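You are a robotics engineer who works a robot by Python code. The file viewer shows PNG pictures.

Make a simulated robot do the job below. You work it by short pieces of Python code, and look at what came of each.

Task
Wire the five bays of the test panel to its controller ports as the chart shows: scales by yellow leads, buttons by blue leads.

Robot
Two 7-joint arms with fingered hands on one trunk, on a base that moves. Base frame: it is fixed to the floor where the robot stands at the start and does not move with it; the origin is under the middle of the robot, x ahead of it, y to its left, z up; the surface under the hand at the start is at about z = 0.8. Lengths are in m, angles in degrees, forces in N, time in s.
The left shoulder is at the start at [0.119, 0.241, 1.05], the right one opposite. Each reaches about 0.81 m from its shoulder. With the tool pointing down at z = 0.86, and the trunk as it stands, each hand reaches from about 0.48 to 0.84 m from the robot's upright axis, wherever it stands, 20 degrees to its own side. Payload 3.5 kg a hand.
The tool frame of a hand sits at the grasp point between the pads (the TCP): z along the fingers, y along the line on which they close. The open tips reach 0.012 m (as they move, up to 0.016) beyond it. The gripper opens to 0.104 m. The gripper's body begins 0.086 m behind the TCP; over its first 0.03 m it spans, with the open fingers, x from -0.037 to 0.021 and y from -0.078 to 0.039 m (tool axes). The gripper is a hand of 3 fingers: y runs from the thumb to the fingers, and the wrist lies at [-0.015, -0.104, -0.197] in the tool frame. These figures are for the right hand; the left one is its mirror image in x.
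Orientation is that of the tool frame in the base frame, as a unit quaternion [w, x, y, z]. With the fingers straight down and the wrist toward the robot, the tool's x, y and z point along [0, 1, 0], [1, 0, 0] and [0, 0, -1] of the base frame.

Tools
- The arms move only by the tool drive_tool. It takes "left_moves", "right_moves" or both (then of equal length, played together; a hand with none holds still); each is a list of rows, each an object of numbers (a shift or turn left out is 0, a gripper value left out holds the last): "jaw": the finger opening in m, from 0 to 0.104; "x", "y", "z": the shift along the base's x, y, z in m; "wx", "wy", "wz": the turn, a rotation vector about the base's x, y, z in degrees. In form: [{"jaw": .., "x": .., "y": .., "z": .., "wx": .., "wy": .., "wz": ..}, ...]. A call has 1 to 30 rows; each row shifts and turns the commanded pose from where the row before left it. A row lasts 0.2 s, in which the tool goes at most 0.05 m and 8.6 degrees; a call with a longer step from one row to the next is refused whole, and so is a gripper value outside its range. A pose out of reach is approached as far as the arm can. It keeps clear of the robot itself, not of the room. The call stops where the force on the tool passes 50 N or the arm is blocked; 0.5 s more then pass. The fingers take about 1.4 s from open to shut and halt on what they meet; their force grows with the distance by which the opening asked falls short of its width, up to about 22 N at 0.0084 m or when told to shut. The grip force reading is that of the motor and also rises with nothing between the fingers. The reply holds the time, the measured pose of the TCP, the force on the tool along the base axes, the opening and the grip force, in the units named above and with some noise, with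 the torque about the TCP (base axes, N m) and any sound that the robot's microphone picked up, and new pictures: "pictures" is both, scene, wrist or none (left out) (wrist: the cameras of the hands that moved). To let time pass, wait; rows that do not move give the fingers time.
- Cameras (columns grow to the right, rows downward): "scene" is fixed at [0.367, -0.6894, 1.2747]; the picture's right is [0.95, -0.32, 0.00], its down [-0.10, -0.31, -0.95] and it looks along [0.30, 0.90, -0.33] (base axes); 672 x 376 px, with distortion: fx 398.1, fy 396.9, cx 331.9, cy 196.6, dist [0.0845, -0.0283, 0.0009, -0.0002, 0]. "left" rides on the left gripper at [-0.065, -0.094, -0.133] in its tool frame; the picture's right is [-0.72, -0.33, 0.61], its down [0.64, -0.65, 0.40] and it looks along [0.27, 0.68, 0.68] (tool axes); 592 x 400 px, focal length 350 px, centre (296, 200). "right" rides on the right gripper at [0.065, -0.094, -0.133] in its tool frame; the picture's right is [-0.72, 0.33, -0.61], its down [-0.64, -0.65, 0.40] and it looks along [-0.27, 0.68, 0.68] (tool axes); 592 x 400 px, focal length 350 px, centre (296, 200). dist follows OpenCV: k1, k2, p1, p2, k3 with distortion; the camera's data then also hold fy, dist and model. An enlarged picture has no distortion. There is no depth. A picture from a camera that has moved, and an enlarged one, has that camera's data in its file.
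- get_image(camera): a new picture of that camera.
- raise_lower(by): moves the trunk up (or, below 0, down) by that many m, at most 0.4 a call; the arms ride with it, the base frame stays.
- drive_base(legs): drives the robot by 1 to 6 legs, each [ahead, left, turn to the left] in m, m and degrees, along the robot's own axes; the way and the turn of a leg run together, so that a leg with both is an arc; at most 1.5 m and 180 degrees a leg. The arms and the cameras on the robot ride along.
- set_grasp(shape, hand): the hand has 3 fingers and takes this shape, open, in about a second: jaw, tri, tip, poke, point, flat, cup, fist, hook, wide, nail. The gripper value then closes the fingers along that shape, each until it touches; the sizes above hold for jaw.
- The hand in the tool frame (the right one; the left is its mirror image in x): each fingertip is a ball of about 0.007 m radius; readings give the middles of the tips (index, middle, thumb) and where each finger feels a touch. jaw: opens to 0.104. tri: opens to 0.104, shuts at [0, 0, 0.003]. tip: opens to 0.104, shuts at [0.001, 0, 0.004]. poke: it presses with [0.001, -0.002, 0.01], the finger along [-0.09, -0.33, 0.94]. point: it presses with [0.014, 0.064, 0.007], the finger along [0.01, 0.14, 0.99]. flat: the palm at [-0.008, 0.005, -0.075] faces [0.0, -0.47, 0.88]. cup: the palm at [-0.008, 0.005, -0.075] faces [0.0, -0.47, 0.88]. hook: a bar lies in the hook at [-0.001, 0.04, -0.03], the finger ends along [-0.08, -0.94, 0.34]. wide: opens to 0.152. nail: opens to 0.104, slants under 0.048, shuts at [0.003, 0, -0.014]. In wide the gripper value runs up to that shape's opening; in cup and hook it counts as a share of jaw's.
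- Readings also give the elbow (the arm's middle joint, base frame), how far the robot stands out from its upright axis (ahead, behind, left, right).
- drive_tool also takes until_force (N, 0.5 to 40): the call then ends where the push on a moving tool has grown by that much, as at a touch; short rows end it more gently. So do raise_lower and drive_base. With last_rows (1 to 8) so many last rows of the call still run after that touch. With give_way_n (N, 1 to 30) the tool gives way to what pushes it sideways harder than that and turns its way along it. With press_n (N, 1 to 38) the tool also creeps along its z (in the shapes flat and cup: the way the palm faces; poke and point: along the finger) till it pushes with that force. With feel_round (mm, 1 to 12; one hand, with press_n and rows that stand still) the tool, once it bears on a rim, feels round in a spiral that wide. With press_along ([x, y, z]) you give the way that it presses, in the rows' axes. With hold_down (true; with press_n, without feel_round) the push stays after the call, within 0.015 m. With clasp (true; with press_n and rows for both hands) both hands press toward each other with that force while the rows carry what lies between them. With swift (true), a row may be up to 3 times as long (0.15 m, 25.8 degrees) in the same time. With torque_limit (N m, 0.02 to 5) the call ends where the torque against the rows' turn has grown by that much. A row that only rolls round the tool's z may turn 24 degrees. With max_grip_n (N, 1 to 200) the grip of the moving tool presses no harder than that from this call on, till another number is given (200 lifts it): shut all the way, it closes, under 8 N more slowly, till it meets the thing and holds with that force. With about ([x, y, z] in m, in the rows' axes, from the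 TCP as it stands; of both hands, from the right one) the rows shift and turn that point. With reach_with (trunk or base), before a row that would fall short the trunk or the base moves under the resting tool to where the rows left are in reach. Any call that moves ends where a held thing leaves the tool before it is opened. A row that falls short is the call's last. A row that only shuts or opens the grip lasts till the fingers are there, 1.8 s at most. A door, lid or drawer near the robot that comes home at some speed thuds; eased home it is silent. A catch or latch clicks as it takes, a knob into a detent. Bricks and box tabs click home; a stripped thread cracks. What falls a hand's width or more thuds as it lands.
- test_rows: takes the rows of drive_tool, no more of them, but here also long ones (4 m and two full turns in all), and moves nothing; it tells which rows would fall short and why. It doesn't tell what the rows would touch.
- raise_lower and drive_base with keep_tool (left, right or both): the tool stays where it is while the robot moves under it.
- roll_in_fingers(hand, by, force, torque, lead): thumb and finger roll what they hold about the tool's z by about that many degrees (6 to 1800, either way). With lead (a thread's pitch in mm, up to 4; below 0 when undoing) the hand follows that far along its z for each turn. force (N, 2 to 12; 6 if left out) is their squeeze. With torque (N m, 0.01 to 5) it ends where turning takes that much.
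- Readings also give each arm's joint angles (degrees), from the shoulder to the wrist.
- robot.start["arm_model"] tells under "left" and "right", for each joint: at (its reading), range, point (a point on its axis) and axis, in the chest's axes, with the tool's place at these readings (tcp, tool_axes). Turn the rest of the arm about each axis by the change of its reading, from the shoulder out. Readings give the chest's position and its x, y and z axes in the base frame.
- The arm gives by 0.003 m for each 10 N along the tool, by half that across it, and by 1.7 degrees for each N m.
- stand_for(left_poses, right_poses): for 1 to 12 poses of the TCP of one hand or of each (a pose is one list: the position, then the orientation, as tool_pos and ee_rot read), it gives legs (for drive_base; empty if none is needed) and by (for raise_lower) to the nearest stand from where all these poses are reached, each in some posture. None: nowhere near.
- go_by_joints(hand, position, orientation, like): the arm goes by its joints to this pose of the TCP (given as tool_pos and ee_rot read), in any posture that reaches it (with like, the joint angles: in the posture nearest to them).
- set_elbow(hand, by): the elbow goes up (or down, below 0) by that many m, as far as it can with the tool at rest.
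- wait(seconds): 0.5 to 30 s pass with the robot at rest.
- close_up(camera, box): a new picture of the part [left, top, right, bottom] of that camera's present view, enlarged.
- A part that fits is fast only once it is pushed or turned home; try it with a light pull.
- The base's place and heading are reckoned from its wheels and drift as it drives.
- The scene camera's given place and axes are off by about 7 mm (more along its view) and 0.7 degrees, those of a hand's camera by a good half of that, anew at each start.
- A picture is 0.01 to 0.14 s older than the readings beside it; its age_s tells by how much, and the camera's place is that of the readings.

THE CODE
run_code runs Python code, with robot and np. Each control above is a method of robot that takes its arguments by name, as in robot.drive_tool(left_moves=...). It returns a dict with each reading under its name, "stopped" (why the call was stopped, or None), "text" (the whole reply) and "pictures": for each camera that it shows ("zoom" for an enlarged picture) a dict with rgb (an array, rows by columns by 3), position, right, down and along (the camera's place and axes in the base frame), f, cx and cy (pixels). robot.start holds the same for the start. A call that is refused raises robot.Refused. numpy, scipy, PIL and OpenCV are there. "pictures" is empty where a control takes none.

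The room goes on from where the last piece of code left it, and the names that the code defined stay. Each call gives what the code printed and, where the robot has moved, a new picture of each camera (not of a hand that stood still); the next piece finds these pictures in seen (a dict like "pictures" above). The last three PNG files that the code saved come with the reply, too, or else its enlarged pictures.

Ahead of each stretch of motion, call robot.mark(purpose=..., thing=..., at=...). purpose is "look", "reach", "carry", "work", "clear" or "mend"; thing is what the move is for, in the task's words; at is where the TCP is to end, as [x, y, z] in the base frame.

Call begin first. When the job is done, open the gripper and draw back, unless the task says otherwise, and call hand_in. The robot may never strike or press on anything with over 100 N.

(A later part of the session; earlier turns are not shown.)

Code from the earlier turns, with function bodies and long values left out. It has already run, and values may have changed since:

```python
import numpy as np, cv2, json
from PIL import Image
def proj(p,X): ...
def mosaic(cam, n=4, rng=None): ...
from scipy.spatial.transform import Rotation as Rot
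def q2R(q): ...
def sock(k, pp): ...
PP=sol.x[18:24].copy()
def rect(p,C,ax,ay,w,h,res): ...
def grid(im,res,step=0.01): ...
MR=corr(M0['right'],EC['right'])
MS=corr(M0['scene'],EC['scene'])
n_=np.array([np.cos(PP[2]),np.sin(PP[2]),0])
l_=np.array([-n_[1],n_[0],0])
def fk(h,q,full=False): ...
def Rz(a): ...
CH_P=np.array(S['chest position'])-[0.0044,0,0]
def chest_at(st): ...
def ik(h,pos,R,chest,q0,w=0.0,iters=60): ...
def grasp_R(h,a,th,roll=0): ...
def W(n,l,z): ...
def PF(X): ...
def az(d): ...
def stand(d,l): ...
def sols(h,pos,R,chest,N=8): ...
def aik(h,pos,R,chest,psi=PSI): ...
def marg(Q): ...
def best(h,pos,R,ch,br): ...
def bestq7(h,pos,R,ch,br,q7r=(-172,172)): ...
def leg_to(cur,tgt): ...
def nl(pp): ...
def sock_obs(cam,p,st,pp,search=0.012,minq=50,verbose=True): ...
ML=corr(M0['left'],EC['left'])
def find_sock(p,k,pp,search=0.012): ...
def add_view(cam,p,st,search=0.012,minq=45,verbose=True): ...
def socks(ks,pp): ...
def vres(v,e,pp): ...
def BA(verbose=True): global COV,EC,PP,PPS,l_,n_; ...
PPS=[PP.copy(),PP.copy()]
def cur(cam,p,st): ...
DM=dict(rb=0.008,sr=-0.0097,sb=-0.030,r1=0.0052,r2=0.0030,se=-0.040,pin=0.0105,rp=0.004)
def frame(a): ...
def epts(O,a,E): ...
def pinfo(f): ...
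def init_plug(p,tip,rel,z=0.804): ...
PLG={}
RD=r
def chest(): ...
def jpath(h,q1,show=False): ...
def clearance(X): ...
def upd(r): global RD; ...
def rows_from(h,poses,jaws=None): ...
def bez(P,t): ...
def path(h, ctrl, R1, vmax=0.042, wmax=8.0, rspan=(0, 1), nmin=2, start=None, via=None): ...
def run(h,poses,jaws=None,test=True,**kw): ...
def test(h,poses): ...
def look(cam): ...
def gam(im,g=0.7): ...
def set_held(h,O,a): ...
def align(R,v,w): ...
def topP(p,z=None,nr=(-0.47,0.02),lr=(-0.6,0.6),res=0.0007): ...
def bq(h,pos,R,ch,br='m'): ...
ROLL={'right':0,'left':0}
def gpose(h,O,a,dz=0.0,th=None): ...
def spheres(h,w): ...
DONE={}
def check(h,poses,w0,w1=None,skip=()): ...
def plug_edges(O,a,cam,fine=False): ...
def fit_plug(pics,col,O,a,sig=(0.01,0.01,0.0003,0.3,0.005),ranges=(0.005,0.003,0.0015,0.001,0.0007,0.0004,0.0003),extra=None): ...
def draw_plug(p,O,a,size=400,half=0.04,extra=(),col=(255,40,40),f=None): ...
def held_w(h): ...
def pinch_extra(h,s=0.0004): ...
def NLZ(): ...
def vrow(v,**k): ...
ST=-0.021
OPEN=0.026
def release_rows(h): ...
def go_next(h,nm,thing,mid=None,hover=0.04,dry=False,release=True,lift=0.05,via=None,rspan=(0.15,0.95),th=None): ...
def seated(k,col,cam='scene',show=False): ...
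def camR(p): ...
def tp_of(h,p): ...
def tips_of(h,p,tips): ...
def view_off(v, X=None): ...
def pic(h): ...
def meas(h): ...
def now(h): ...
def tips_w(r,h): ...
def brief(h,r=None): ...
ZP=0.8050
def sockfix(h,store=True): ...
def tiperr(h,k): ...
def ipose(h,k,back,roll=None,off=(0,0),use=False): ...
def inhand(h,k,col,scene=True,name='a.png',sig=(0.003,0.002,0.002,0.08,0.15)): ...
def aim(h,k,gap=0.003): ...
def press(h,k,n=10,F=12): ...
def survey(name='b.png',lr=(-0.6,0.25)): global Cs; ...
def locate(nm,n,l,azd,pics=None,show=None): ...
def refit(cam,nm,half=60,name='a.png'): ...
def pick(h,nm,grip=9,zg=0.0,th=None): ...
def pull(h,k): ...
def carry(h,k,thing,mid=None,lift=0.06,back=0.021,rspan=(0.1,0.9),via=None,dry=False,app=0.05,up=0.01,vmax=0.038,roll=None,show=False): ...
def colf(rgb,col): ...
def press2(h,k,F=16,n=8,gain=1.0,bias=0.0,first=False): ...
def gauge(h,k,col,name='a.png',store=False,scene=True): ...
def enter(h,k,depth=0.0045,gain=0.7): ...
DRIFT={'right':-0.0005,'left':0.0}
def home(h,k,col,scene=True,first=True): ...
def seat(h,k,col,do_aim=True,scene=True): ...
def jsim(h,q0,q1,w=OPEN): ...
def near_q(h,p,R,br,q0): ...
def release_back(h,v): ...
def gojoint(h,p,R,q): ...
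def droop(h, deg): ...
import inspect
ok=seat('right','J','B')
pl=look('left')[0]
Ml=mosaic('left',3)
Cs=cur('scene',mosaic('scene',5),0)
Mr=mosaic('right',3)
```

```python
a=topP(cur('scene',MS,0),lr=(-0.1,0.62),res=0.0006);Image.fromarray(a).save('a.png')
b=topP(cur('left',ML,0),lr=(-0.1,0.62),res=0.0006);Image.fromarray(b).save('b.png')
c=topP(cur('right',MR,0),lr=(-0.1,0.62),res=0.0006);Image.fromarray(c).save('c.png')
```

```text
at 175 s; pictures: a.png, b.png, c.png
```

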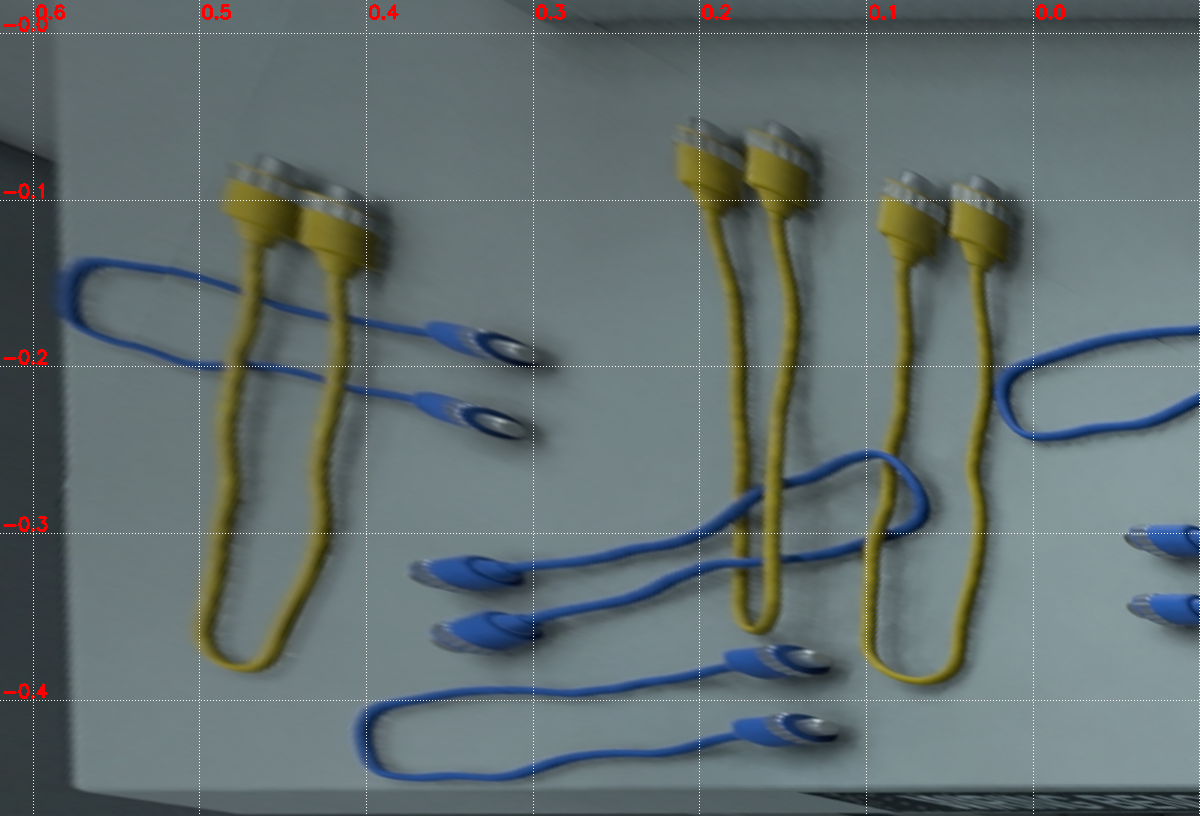

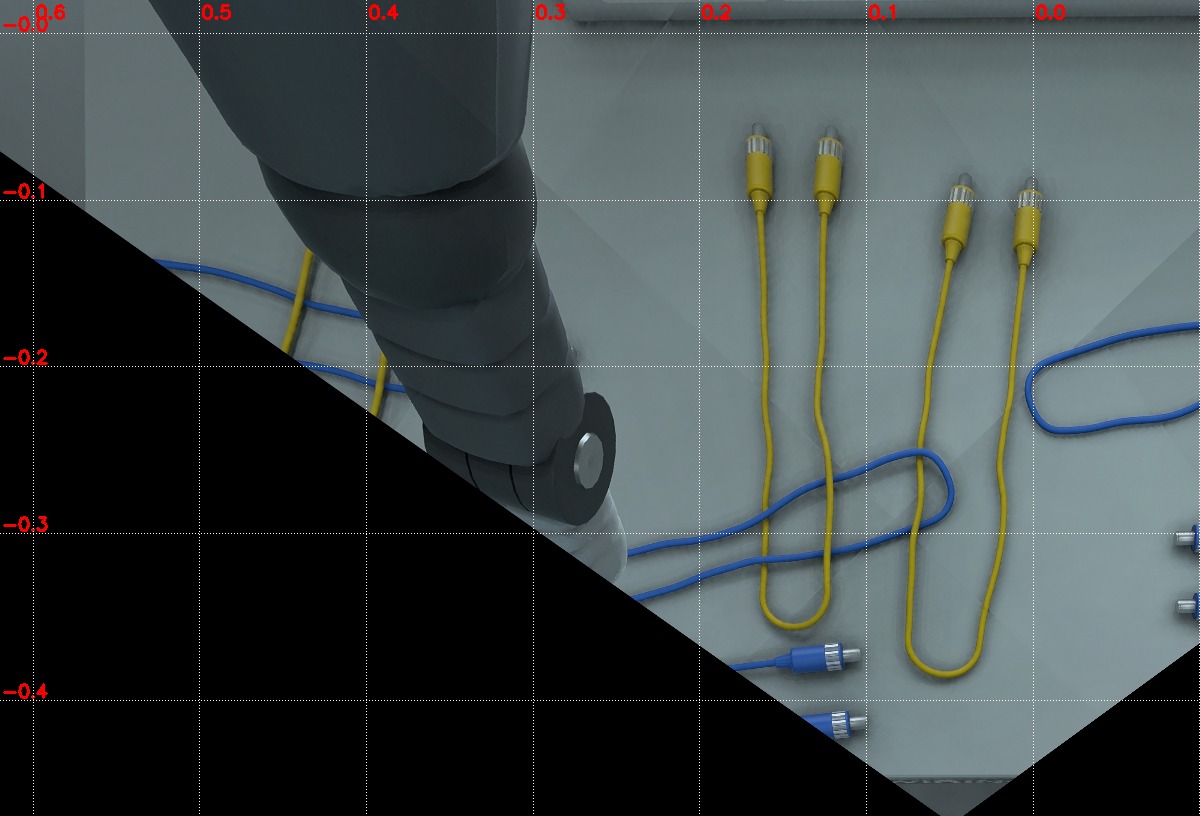

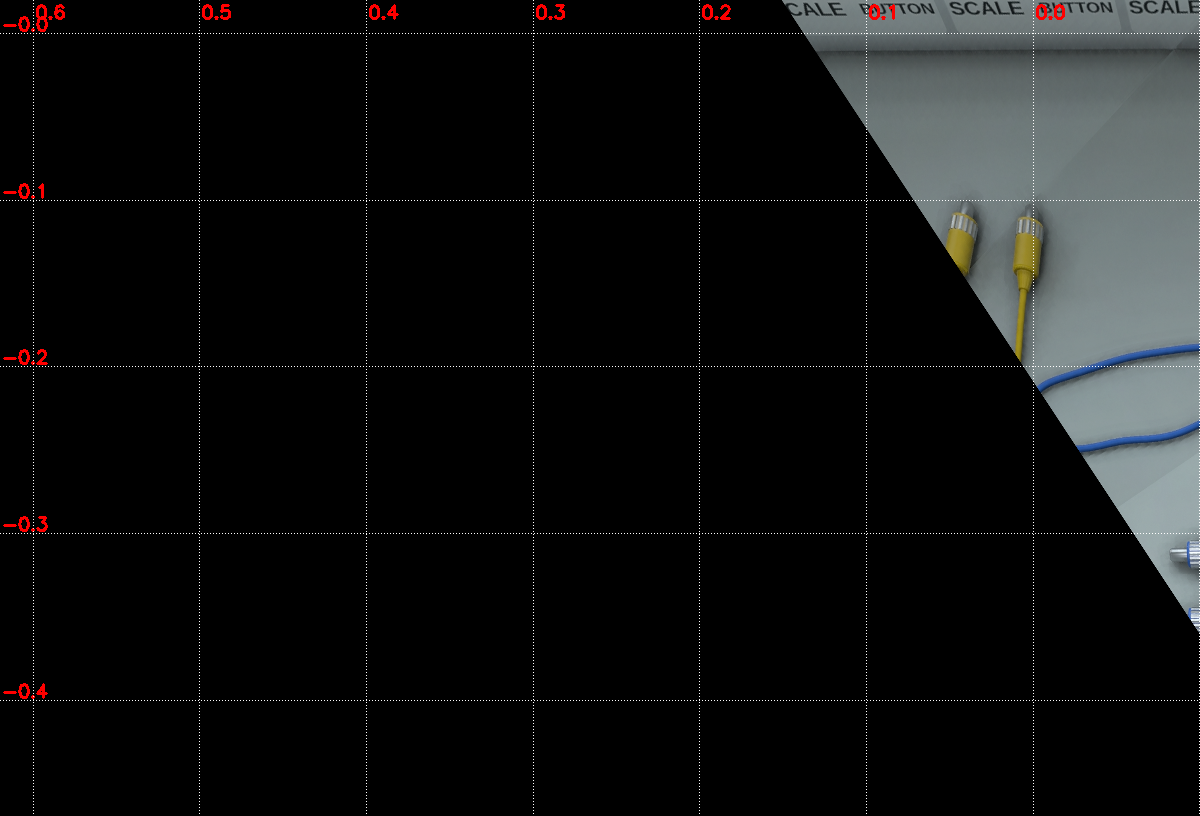

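```python
IT={'Y3a':(-0.128,0.008,-6),'Y4a':(-0.095,0.167,1),'Y5b':(-0.115,0.436,-8),'Bd2':(-0.414,0.147,-85),'Bd1':(-0.378,0.147,-85),'Bd*':(-0.39,0.10,-130),'Bc1':(-0.324,0.33,95),'Bc*':(-0.3,0.27,110),'Be1':(-0.19,0.315,-100),'Be2':(-0.232,0.315,-100)}
def mpick(h,it,ch,th=50):
    n,l,a=it;a=az(a);O=W(n,l,ZP)+0.018*a;p,R=gpose(h,O,a,0,th)
    return [bq(h,p,R,ch,b)[0] for b in 'mp']
def msock(h,k,ch,th=50):
    R=grasp_R(h,n_,th);p=sock(k,PP)+ST*n_+[0,0,0.0036]
    return [bq(h,p,R,ch,b)[0] for b in 'mp']
KS=['B3','S3','B2','S2','B1','S1','F','E','D','C','B','A']
fm=lambda m:('%3d%s'%(max(m),'mp'[int(np.argmax(m))])) if max(m)>0 else '   .'
print(' '*17,*['%4s'%k for k in list(IT)+KS])
for d in(0.71,0.76):
  for l0 in(-0.045,0.05,0.1,0.15,0.2,0.25,0.3,0.35):
    ch=chest_at(stand(d,l0))
    for h in('left','right'):
        print('%.2f %6.3f %5s'%(d,l0,h),*[fm(mpick(h,v,ch)) for v in IT.values()],*[fm(msock(h,k,ch)) for k in KS])
```

```text
Y3a  Y4a  Y5b  Bd2  Bd1  Bd*  Bc1  Bc*  Be1  Be2   B3   S3   B2   S2   B1   S1    F    E    D    C    B    A
0.71 -0.045  left  28m  32m  54p  16m  24p  23p    .   7m    .    .  50m  50m  49m  49m  52m  56m  50m  50m  49m  49m  52m  56m
0.71 -0.045 right  35m  13m    .    .    .    .    .    .    .    .  44m  35m  25m  15m   1m    .  44m  35m  25m  15m   1m    .
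0.71  0.050  left  35m  31m  55p  12m  20m  30p    .  12m   1p  10p  34m  43m  52m  50m  49m  50m  34m  43m  52m  50m  49m  50m
0.71  0.050 right  25m  32m    .    .    .    .   1m    .    .    .  50m  51m  43m  33m  24m  13m  50m  51m  43m  33m  24m  13m
0.71  0.100  left  40m  32m  46m  13m  21m  32p   6m  13m   7p  15p  25m  35m  44m  52m  50m  49m  25m  35m  44m  52m  50m  49m
0.71  0.100 right  22m  41m    .    .    .    .  13m  12m    .    .  49m  50m  51m  42m  33m  23m  49m  50m  51m  42m  33m  23m
0.71  0.150  left  30m  36m  40m  15m  23m  29p  13m   9m  12p  20p  15m  25m  35m  44m  52m  50m  15m  25m  35m  44m  52m  50m
0.71  0.150 right  21m  39m    .    .    .    .  23m  23p    .    .  49m  49m  50m  50m  42m  33m  49m  49m  50m  50m  42m  33m
0.71  0.200  left  21m  41m  35m  19m  27m  22p   9m   4m  16p  24p   1m  15m  26m  35m  44m  52m   1m  15m  26m  35m  44m  52m
0.71  0.200 right  21m  35m   5m    .    .   6m  33p  31p    .    .  52m  49m  49m  50m  50m  42m  52m  49m  49m  50m  50m  42m
0.71  0.250  left  11m  37m  32m  25m  33m  11m   4m    .  19p  28p    .   2m  15m  26m  36m  45m    .   2m  15m  26m  36m  45m
0.71  0.250 right  24m  32m  15m    .   2m  11m  42p  33p    .    .  56m  51m  49m  49m  50m  50m  56m  51m  49m  49m  50m  50m
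0.71  0.300  left    .  28m  30m  33m  35m    .    .    .  20p  30p    .    .   3m  16m  27m  36m    .    .   3m  16m  27m  36m
0.71  0.300 right  28m  31m  25m   2m   6m  15m  45p  32p    .    .  61m  55m  51m  49m  49m  51m  61p  55m  51m  49m  49m  51m
0.71  0.350  left    .  18m  30m  26m  26m    .    .    .  20p  31p    .    .    .   3m  16m  27m    .    .    .   3m  16m  27m
0.71  0.350 right  33m  32m  34m    .    .  12m  42p  29p   4m   3m  62p  61m  55m  51m  49m  49m  61p  61p  55m  51m  49m  49m
0.76 -0.045  left  40m  45m  36p  27p  35p  19p   3m   8m    .    .  44m  52m  58m  64m  63m  58m  44m  52m  58m  64m  63m  58m
0.76 -0.045 right  40m   9m    .    .    .    .    .    .    .    .  38m  29m  18m   3m    .    .  38m  29m  18m   3m    .    .
0.76  0.050  left  46m  44m  63p  23m  32m  23p   8m  12m    .    .  28m  37m  45m  53m  59m  65m  28m  37m  46m  53m  59m  65m
0.76  0.050 right  37m  29m    .    .    .    .    .    .    .    .  52m  45m  36m  27m  16m    .  52m  45m  36m  27m  16m    .
0.76  0.100  left  37m  45m  59p  24m  32m  24p  10m  13m    .   5p  18m  28m  38m  46m  53m  60m  18m  28m  38m  46m  53m  60m
0.76  0.100 right  34m  38m    .    .    .    .   6m    .    .    .  59m  52m  45m  36m  27m  16m  59m  52m  45m  36m  27m  16m
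0.76  0.150  left  28m  48m  53m  26m  34m  23p  14m  11m    .  10p   3m  18m  29m  38m  46m  54m   3m  18m  29m  38m  46m  54m
0.76  0.150 right  33m  46m    .    .    .    .  18m  13p    .    .  64m  58m  52m  44m  36m  26m  64m  58m  52m  44m  36m  26m
0.76  0.200  left  18m  43m  48m  30m  38m  16p  13m   5m    .  14p    .   4m  19m  29m  38m  46m    .   4m  19m  29m  38m  46m
0.76  0.200 right  33m  48m   1m    .   1m   6m  28p  22p    .    .  63m  64m  58m  52m  44m  35m  63m  64m  58m  52m  44m  35m
0.76  0.250  left   7m  34m  44m  36m  43p   5p   7m    .    .  16p    .    .   5m  19m  30m  39m    .    .   5m  19m  30m  39m
0.76  0.250 right  35m  45m  13m   4m   6m  11m  37p  24p    .    .  59m  63m  64m  58m  51m  44m  59m  63m  63m  58m  51m  44m
0.76  0.300  left    .  25m  43m  35m  34m    .   1m    .    .  17p    .    .    .   5m  19m  30m    .    .    .   5m  20m  30m
0.76  0.300 right  39m  44m  23m   7m  11m  13m  42p  24p    .    .  52m  59m  63m  64m  58m  51m  52m  59m  63m  63m  58m  51m
0.76  0.350  left    .  15m  43m  26m  24m    .    .    .    .  16p    .    .    .    .   6m  20m    .    .    .    .   6m  20m
0.76  0.350 right  45m  45m  32m    .   3m  10m  40p  22p   4m   4m  42m  52m  59m  64m  63m  57m  42m  52m  59m  64m  63m  57m
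at 175 s; pictures: none, as the robot has not moved
```

```python
h='right';p0,Ra=meas(h)
def campose(h,p,R,ref):
    # predicted camera of hand h at tool pose p,R (ref: a present picture of it)
    pm,Rm=meas(h);D=R@Rm.T
    q=dict(ref);q['position']=p+D@(ref['position']-pm)
    for k in('right','down','along'): q[k]=D@ref[k]
    return q
ref=pic('right')
pts={'B3':sock('B3',PP),'F':sock('F',PP),'S1':sock('S1',PP),'A':sock('A',PP),'Y3':W(-0.13,0.01,ZP),'Y4':W(-0.1,0.16,ZP),'Bd':W(-0.41,0.147,ZP),'Bd*':W(-0.4,0.05,ZP),'Bc':W(-0.34,0.33,ZP),'Be':W(-0.2,0.315,ZP),'Y5':W(-0.12,0.43,ZP)}
for P_,th,a in[((-0.22,-0.18,1.14),20,0),((-0.24,-0.18,1.14),30,0),((-0.26,-0.2,1.14),30,-10),((-0.26,-0.18,1.16),25,10)]:
    p=W(*P_);R=grasp_R(h,az(a),th);q=campose(h,p,R,ref)
    print(P_,th,a,bq(h,p,R,chest()),{k:tuple(int(x) for x in proj(q,X)) for k,X in pts.items()})
```

```text
(-0.22, -0.18, 1.14) 20 0 (34, [135, 43, -76, 94, 121, -80, -36], [-0.41, -0.47, 1.18], 80) {'B3': (241, 292), 'F': (295, 291), 'S1': (296, 186), 'A': (340, 176), 'Y3': (179, 220), 'Y4': (234, 175), 'Bd': (107, 8), 'Bd*': (58, 38), 'Bc': (204, 18), 'Be': (241, 90), 'Y5': (281, 99)}
(-0.24, -0.18, 1.14) 30 0 (37, [131, 48, -67, 107, 111, -77, -31], [-0.42, -0.49, 1.16], 75) {'B3': (212, 279), 'F': (267, 284), 'S1': (274, 177), 'A': (319, 174), 'Y3': (156, 202), 'Y4': (214, 160), 'Bd': (102, -32), 'Bd*': (46, -4), 'Bc': (200, -7), 'Be': (230, 72), 'Y5': (267, 86)}
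(-0.26, -0.2, 1.14) 30 -10 (30, [127, 50, -58, 114, 105, -84, -17], [-0.42, -0.5, 1.15], 70) {'B3': (227, 243), 'F': (280, 245), 'S1': (274, 137), 'A': (319, 132), 'Y3': (165, 175), 'Y4': (215, 126), 'Bd': (75, -66), 'Bd*': (25, -24), 'Bc': (179, -54), 'Be': (220, 31), 'Y5': (258, 40)}
(-0.26, -0.18, 1.16) 25 10 (33, [135, 46, -70, 99, 125, -82, -42], [-0.42, -0.49, 1.17], 75) {'B3': (220, 331), 'F': (273, 338), 'S1': (288, 234), 'A': (330, 231), 'Y3': (172, 252), 'Y4': (231, 215), 'Bd': (145, 52), 'Bd*': (97, 73), 'Bc': (228, 70), 'Be': (251, 137), 'Y5': (285, 149)}
at 175 s; pictures: none, as the robot has not moved
```

```python
h='right';p=W(-0.26,-0.18,1.18);R=grasp_R(h,az(8),25)
p0,Ra=meas(h);ps=path(h,[p0-0.035*n_+[0,0,0.045],p0-0.08*n_+[0,0,0.13],p],R,rspan=(0.2,1));print(len(ps),check(h,ps[2:],OPEN),test(h,ps).split('\n')[0])
robot.mark(purpose='clear',thing='blue plug in port J',at=p.tolist())
r=upd(robot.drive_tool(right_moves=[dict(jaw=OPEN)]));print(r['right_grip_width'],r['stopped'],r.get('right_touch'))
p0,Ra=meas(h);ps=path(h,[p0-0.035*n_+[0,0,0.045],p0-0.08*n_+[0,0,0.13],p],R,rspan=(0.2,1));r=run(h,ps)
print(PF(RD['right_elbow']))
Mr=mosaic('right',3);add_view('right',Mr,len(PPS)-1);Image.fromarray(gam(Mr['rgb'],0.8)).save('a.png')
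Cr=cur('right',Mr,len(PPS)-1);Image.fromarray(topP(Cr,lr=(-0.15,0.6),res=0.0006)).save('b.png')
Image.fromarray(np.hstack([seated(k,c) for k,c in[('J','B'),('H','Y')]])).save('c.png')
```

```text
10 min clear panel/table/body-table/plugs [ 73. 229. 276.  67.] every row is in reach
0.0251 None None
t 179.5 stopped None | PF [-0.2619 -0.1798  1.1818] F [ 0.6  0.4 -0.1] w 0.0248 g 0.1 q [144, 45, -78, 95, 129, -80, -43] rd-pic [-0.9  1.3  1.8] err [-1.9  0.2  1.8] 0.3
[-0.4374 -0.4822  1.2036]
right C(0.6,-0.3|63) D(0.5,-0.4|71) G(0.5,-0.5|56) S1(0.7,-0.3|59) B1(0.8,-0.4|59) S2(0.7,-0.4|63) B2(0.8,-0.5|68) S3(0.7,-0.5|68) B3(0.6,-0.6|62) B4(0.6,-0.7|56)
J front to socket [ 0.1 -0.1 -0.2] [24, 9, 11, 14, 0, 0, 0]
H front to socket [ 0.3 -0.1 -0.2] [24, 10, 10, 15, 0, 0, 0]
at 180 s; pictures: scene, right, a.png, b.png, c.png
```

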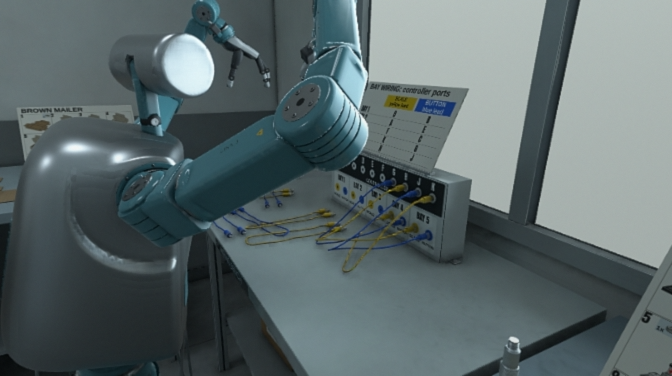

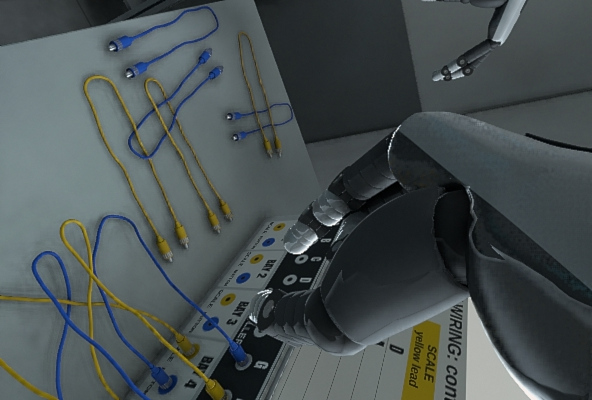

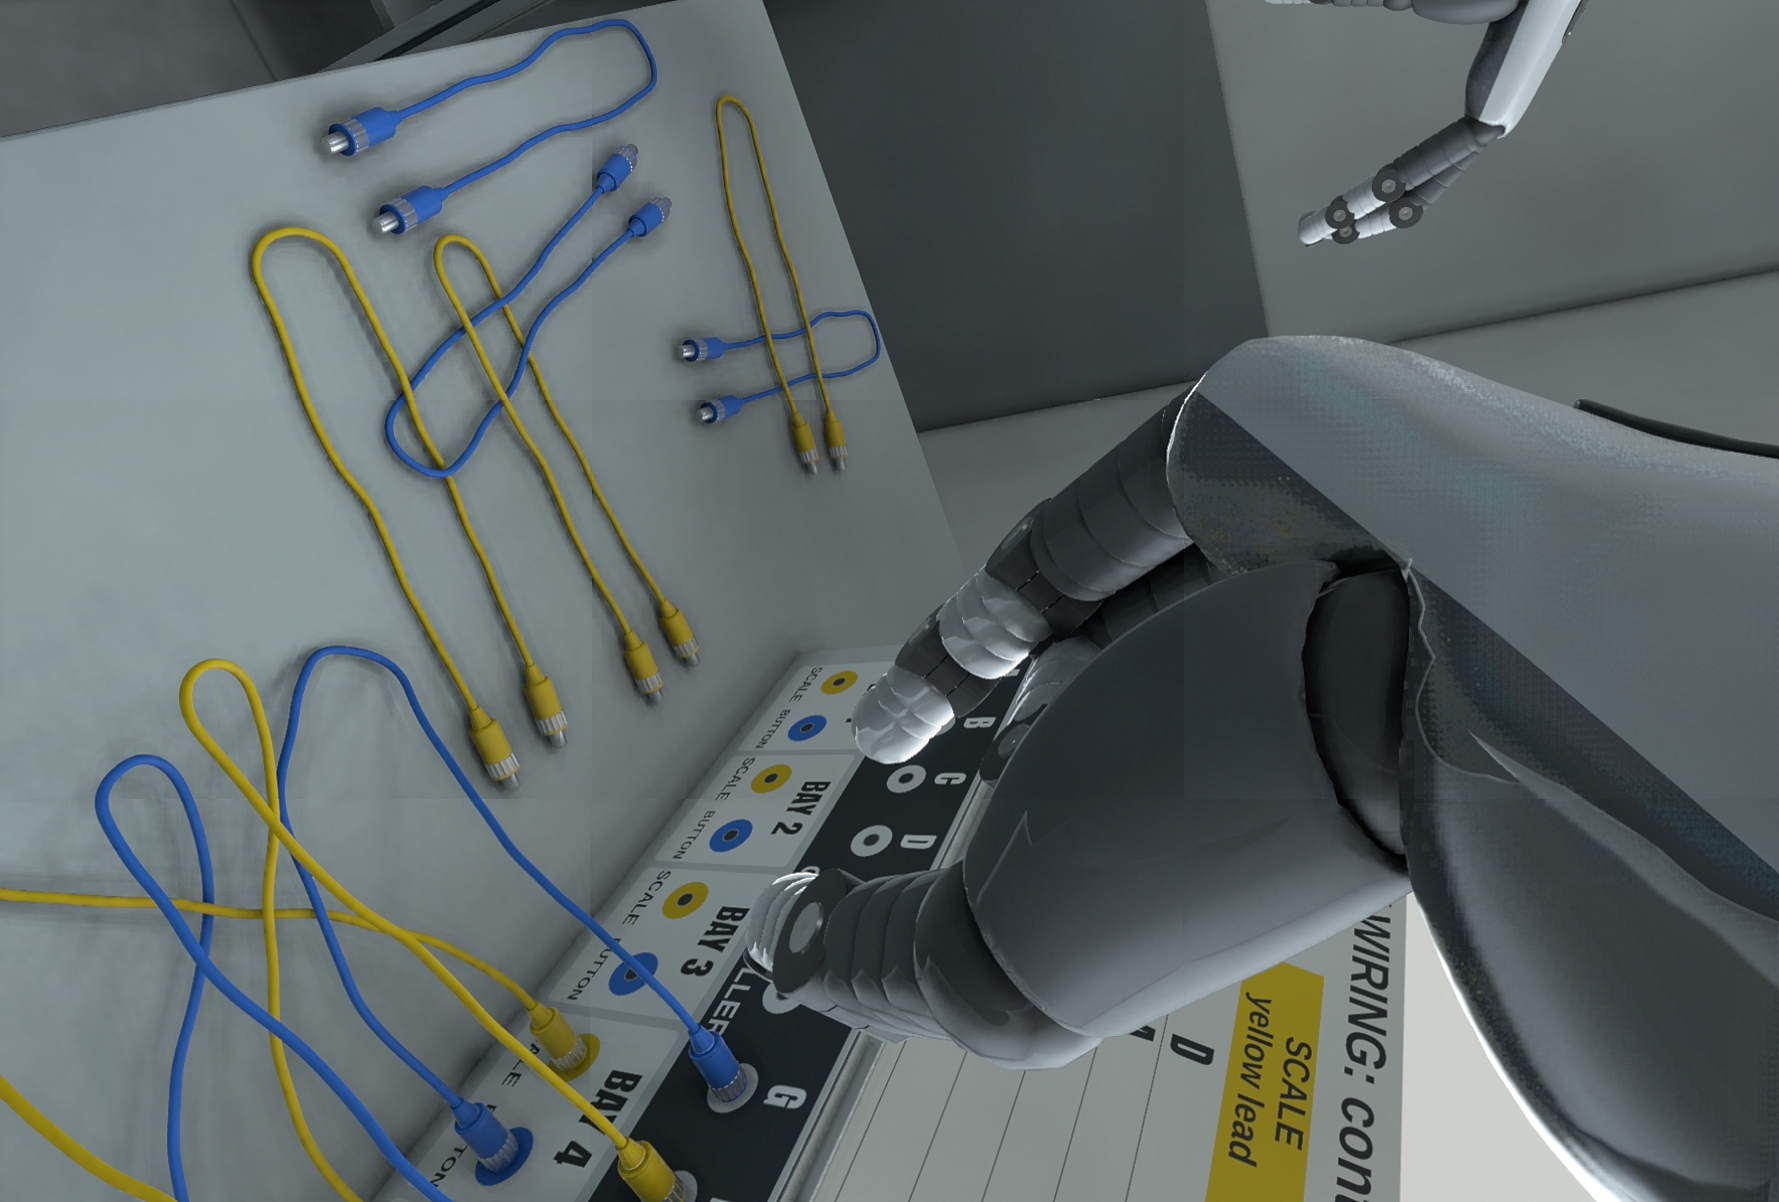

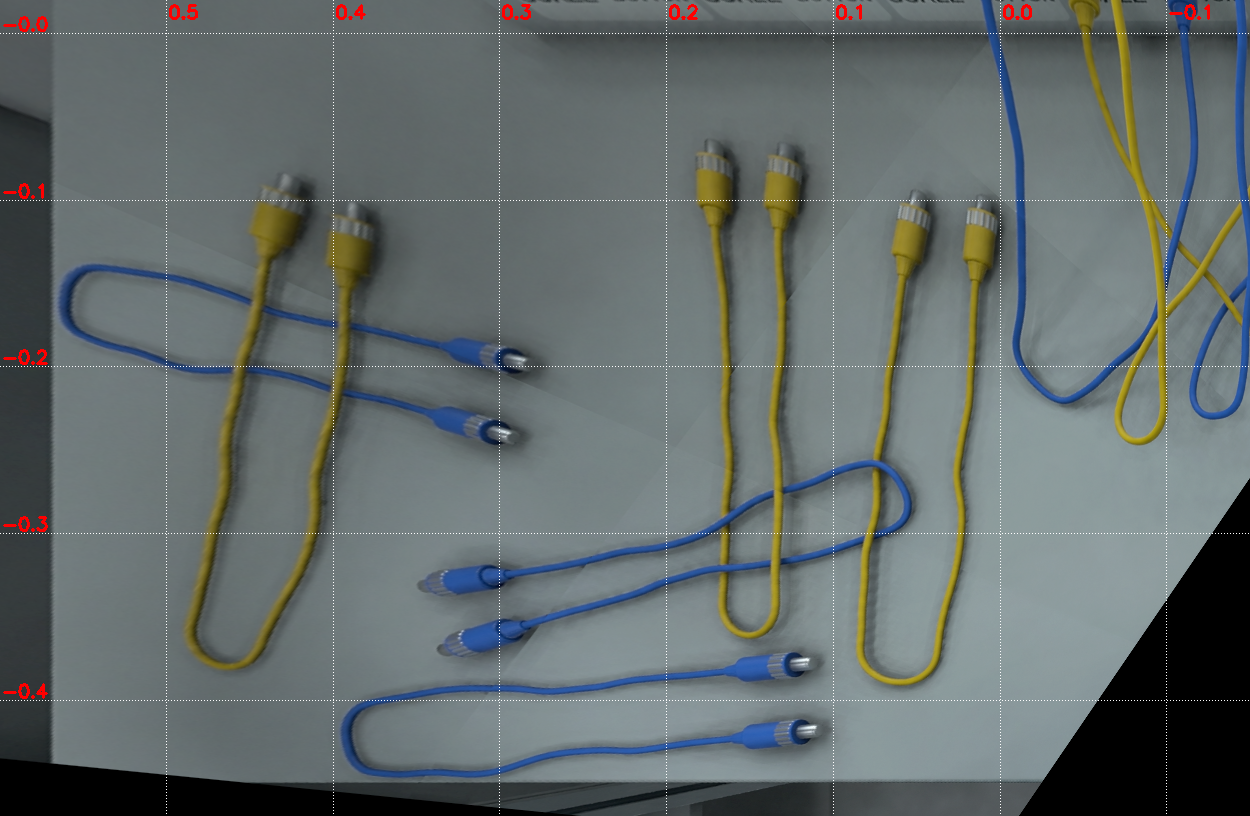

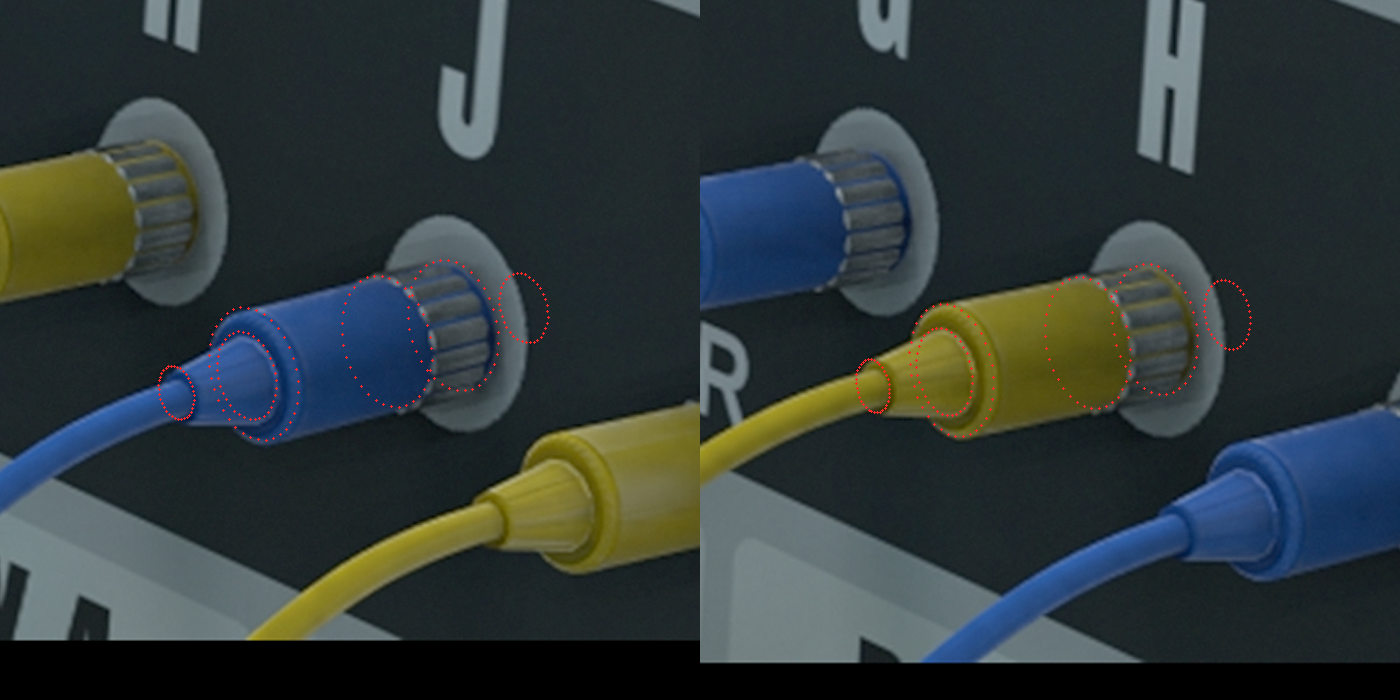

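```python
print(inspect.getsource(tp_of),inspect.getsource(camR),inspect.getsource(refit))
p,R=meas('left');print(p,RD['left_tool_pos'],np.degrees(Rot.from_matrix(R@q2R(RD['left_ee_rot']).T).magnitude()))
add_view('left',mosaic('left',3),len(PPS)-1);BA()
Cr=cur('right',Mr,len(PPS)-1)
ims=[locate(nm,n,l,a,pics=[Cr]) for nm,n,l,a in[('Y3a',-0.125,0.009,-4),('Y3b',-0.122,0.049,-10),('Y4b',-0.094,0.126,-3),('Y4a',-0.092,0.167,2),('Bd2',-0.421,0.131,-85),('Bd1',-0.38,0.135,-85)]]
Image.fromarray(np.vstack([np.hstack(ims[:3]),np.hstack(ims[3:])])).save('a.png')
```

```text
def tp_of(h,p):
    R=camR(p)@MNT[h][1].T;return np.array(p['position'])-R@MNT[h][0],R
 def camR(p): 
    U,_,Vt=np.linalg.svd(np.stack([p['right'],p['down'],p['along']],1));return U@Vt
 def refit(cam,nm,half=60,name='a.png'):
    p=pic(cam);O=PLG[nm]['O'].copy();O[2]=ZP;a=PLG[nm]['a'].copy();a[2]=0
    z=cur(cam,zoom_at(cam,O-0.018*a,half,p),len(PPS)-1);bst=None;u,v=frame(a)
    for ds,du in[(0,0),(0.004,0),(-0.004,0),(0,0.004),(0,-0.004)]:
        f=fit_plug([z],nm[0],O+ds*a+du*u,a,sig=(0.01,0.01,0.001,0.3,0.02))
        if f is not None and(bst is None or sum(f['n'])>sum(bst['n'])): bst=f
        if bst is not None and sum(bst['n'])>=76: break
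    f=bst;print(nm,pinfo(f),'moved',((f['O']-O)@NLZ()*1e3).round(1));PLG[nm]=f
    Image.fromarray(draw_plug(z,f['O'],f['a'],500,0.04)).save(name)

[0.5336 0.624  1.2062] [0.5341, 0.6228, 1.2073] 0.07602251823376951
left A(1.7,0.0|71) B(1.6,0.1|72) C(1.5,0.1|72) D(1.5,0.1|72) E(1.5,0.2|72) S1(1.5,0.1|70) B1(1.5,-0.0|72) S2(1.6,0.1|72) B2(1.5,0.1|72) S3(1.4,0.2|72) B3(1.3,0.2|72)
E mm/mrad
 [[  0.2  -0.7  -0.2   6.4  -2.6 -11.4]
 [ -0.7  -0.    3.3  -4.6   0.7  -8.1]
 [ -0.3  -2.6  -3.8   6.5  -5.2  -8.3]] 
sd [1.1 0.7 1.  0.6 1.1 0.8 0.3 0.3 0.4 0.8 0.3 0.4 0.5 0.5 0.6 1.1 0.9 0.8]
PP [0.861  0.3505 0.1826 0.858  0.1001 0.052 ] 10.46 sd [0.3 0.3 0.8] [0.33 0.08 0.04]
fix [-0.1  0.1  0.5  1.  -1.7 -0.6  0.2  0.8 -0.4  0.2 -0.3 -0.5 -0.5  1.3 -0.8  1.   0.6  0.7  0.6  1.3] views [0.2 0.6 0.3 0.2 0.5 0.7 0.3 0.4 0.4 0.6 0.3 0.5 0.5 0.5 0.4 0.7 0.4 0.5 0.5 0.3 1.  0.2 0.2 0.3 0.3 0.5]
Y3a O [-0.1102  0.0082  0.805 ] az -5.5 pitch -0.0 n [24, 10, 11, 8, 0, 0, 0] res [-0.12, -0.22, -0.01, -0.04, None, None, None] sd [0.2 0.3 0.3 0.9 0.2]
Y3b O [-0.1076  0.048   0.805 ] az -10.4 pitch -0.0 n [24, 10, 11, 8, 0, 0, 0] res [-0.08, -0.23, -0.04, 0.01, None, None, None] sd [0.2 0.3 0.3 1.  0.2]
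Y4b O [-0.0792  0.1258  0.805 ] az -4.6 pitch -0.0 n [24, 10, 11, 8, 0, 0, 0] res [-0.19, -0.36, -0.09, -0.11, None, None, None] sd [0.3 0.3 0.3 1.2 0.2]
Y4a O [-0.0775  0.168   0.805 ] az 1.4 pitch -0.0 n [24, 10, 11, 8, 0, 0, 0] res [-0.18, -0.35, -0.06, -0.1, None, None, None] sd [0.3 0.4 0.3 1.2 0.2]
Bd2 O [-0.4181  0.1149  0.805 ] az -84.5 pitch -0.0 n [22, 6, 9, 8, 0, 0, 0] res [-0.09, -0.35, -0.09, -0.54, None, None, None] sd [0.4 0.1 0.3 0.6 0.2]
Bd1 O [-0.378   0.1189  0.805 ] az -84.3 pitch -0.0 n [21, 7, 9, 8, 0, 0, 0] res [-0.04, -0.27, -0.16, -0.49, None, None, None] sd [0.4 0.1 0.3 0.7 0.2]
at 180 s; pictures: a.png
```

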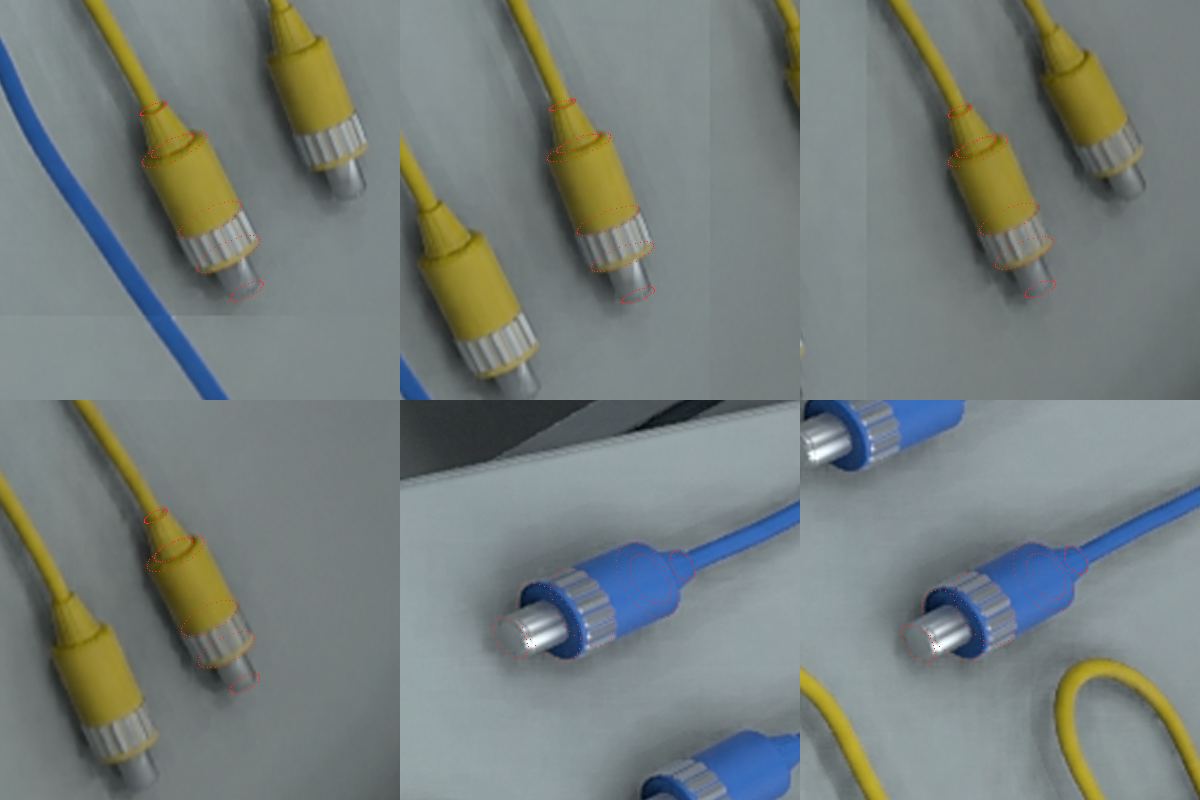

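```python
h='left';f=PLG['Y3a'];p1,R1=gpose(h,f['O'],f['a'],0.04);p0,Ra=meas(h)
print(PF(p0),PF(p1),np.degrees(Rot.from_matrix(R1@Ra.T).as_rotvec()@NLZ()).round(),bq(h,p1,R1,chest()))
ps=path(h,[W(-0.24,0.12,1.05),p1+[0,0,0.06],p1],R1,rspan=(0,0.9));print(len(ps),check(h,ps,OPEN));print(test(h,ps))
```

```text
[-0.2723  0.3284  1.2062] [-0.1311  0.0102  0.8486] [ 37. -42. -88.] (29, [71, 39, -60, 115, 49, -49, -42], [-0.4, 0.37, 0.92], 65)
20 min clear panel/table/body-table/plugs [119.  40.  68.  91.]
every row is in reach
left fingertips at the last pose, as now bent (base frame): [[0.734, 0.277, 0.843], [0.746, 0.277, 0.855], [0.727, 0.394, 0.848]]
at 180 s; pictures: scene
```

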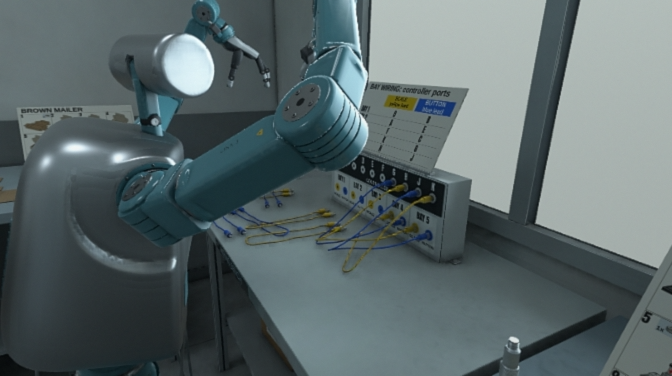

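```python
h='left';robot.mark(purpose='reach',thing='yellow lead for bay 3 scale',at=gpose(h,f['O'],f['a'])[0].tolist())
upd(robot.set_grasp(shape='tip',hand='left'));p0,Ra=meas(h)
ps=path(h,[W(-0.24,0.12,1.05),p1+[0,0,0.06],p1],R1,rspan=(0,0.9));r=run(h,ps,[OPEN]*len(ps))
print(PF(RD['left_elbow']),r['left_fingertips'])
Ml=mosaic('left',3);add_view('left',Ml,len(PPS)-1);BA();Image.fromarray(gam(Ml['rgb'],0.8)).save('b.png')
old=PLG['Y3a'];refit(h,'Y3a')
```

```text
t 185.3 stopped None | PF [-0.1301  0.0108  0.8484] F [ 0.3 -0.4 -0.3] w 0.0262 g 0.0 q [101, 43, -97, 115, 43, -32, -16] rd-pic [-1.7 -2.9  2. ] err [ 1.1  0.6 -0.2] 0.2
[-0.3697  0.3819  1.0283] [[-0.0008, 0.0197, 0.0035], [0.009, -0.003, -0.0473], [0.0004, -0.0209, 0.0035]]
left G(2.4,-0.3|56)
E mm/mrad
 [[ -0.2  -0.7  -0.3   6.3  -2.1 -11.3]
 [ -0.7  -0.1   3.6  -4.8   0.7  -8. ]
 [ -0.5  -2.9  -3.3   6.7  -4.9  -7.9]] 
sd [1.1 0.7 1.  0.6 1.1 0.8 0.2 0.3 0.4 0.8 0.3 0.4 0.4 0.4 0.6 1.  0.9 0.8]
PP [0.8612 0.3507 0.1823 0.8579 0.1001 0.052 ] 10.45 sd [0.3 0.3 0.8] [0.31 0.07 0.04]
fix [-0.1  0.   0.5  1.  -1.9 -0.7  0.   0.8 -0.4  0.2 -0.3 -0.5 -0.3  1.7 -0.6  1.5  0.6  0.8  0.6  1.4] views [0.3 0.6 0.3 0.2 0.4 0.8 0.3 0.4 0.4 0.6 0.3 0.5 0.5 0.5 0.4 0.7 0.4 0.5 0.5 0.3 1.  0.2 0.2 0.3 0.3 0.5 1.2]
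Y3a O [-0.1094  0.0081  0.8048] az -5.2 pitch 0.2 n [15, 8, 10, 15, 7, 11, 11] res [0.01, 0.05, 0.03, 0.01, -0.23, 0.02, 0.02] sd [0.6 0.4 0.3 0.3 0.3] moved [ 1.1  0.1 -0.2]
at 185 s; pictures: scene, left, b.png, a.png
```

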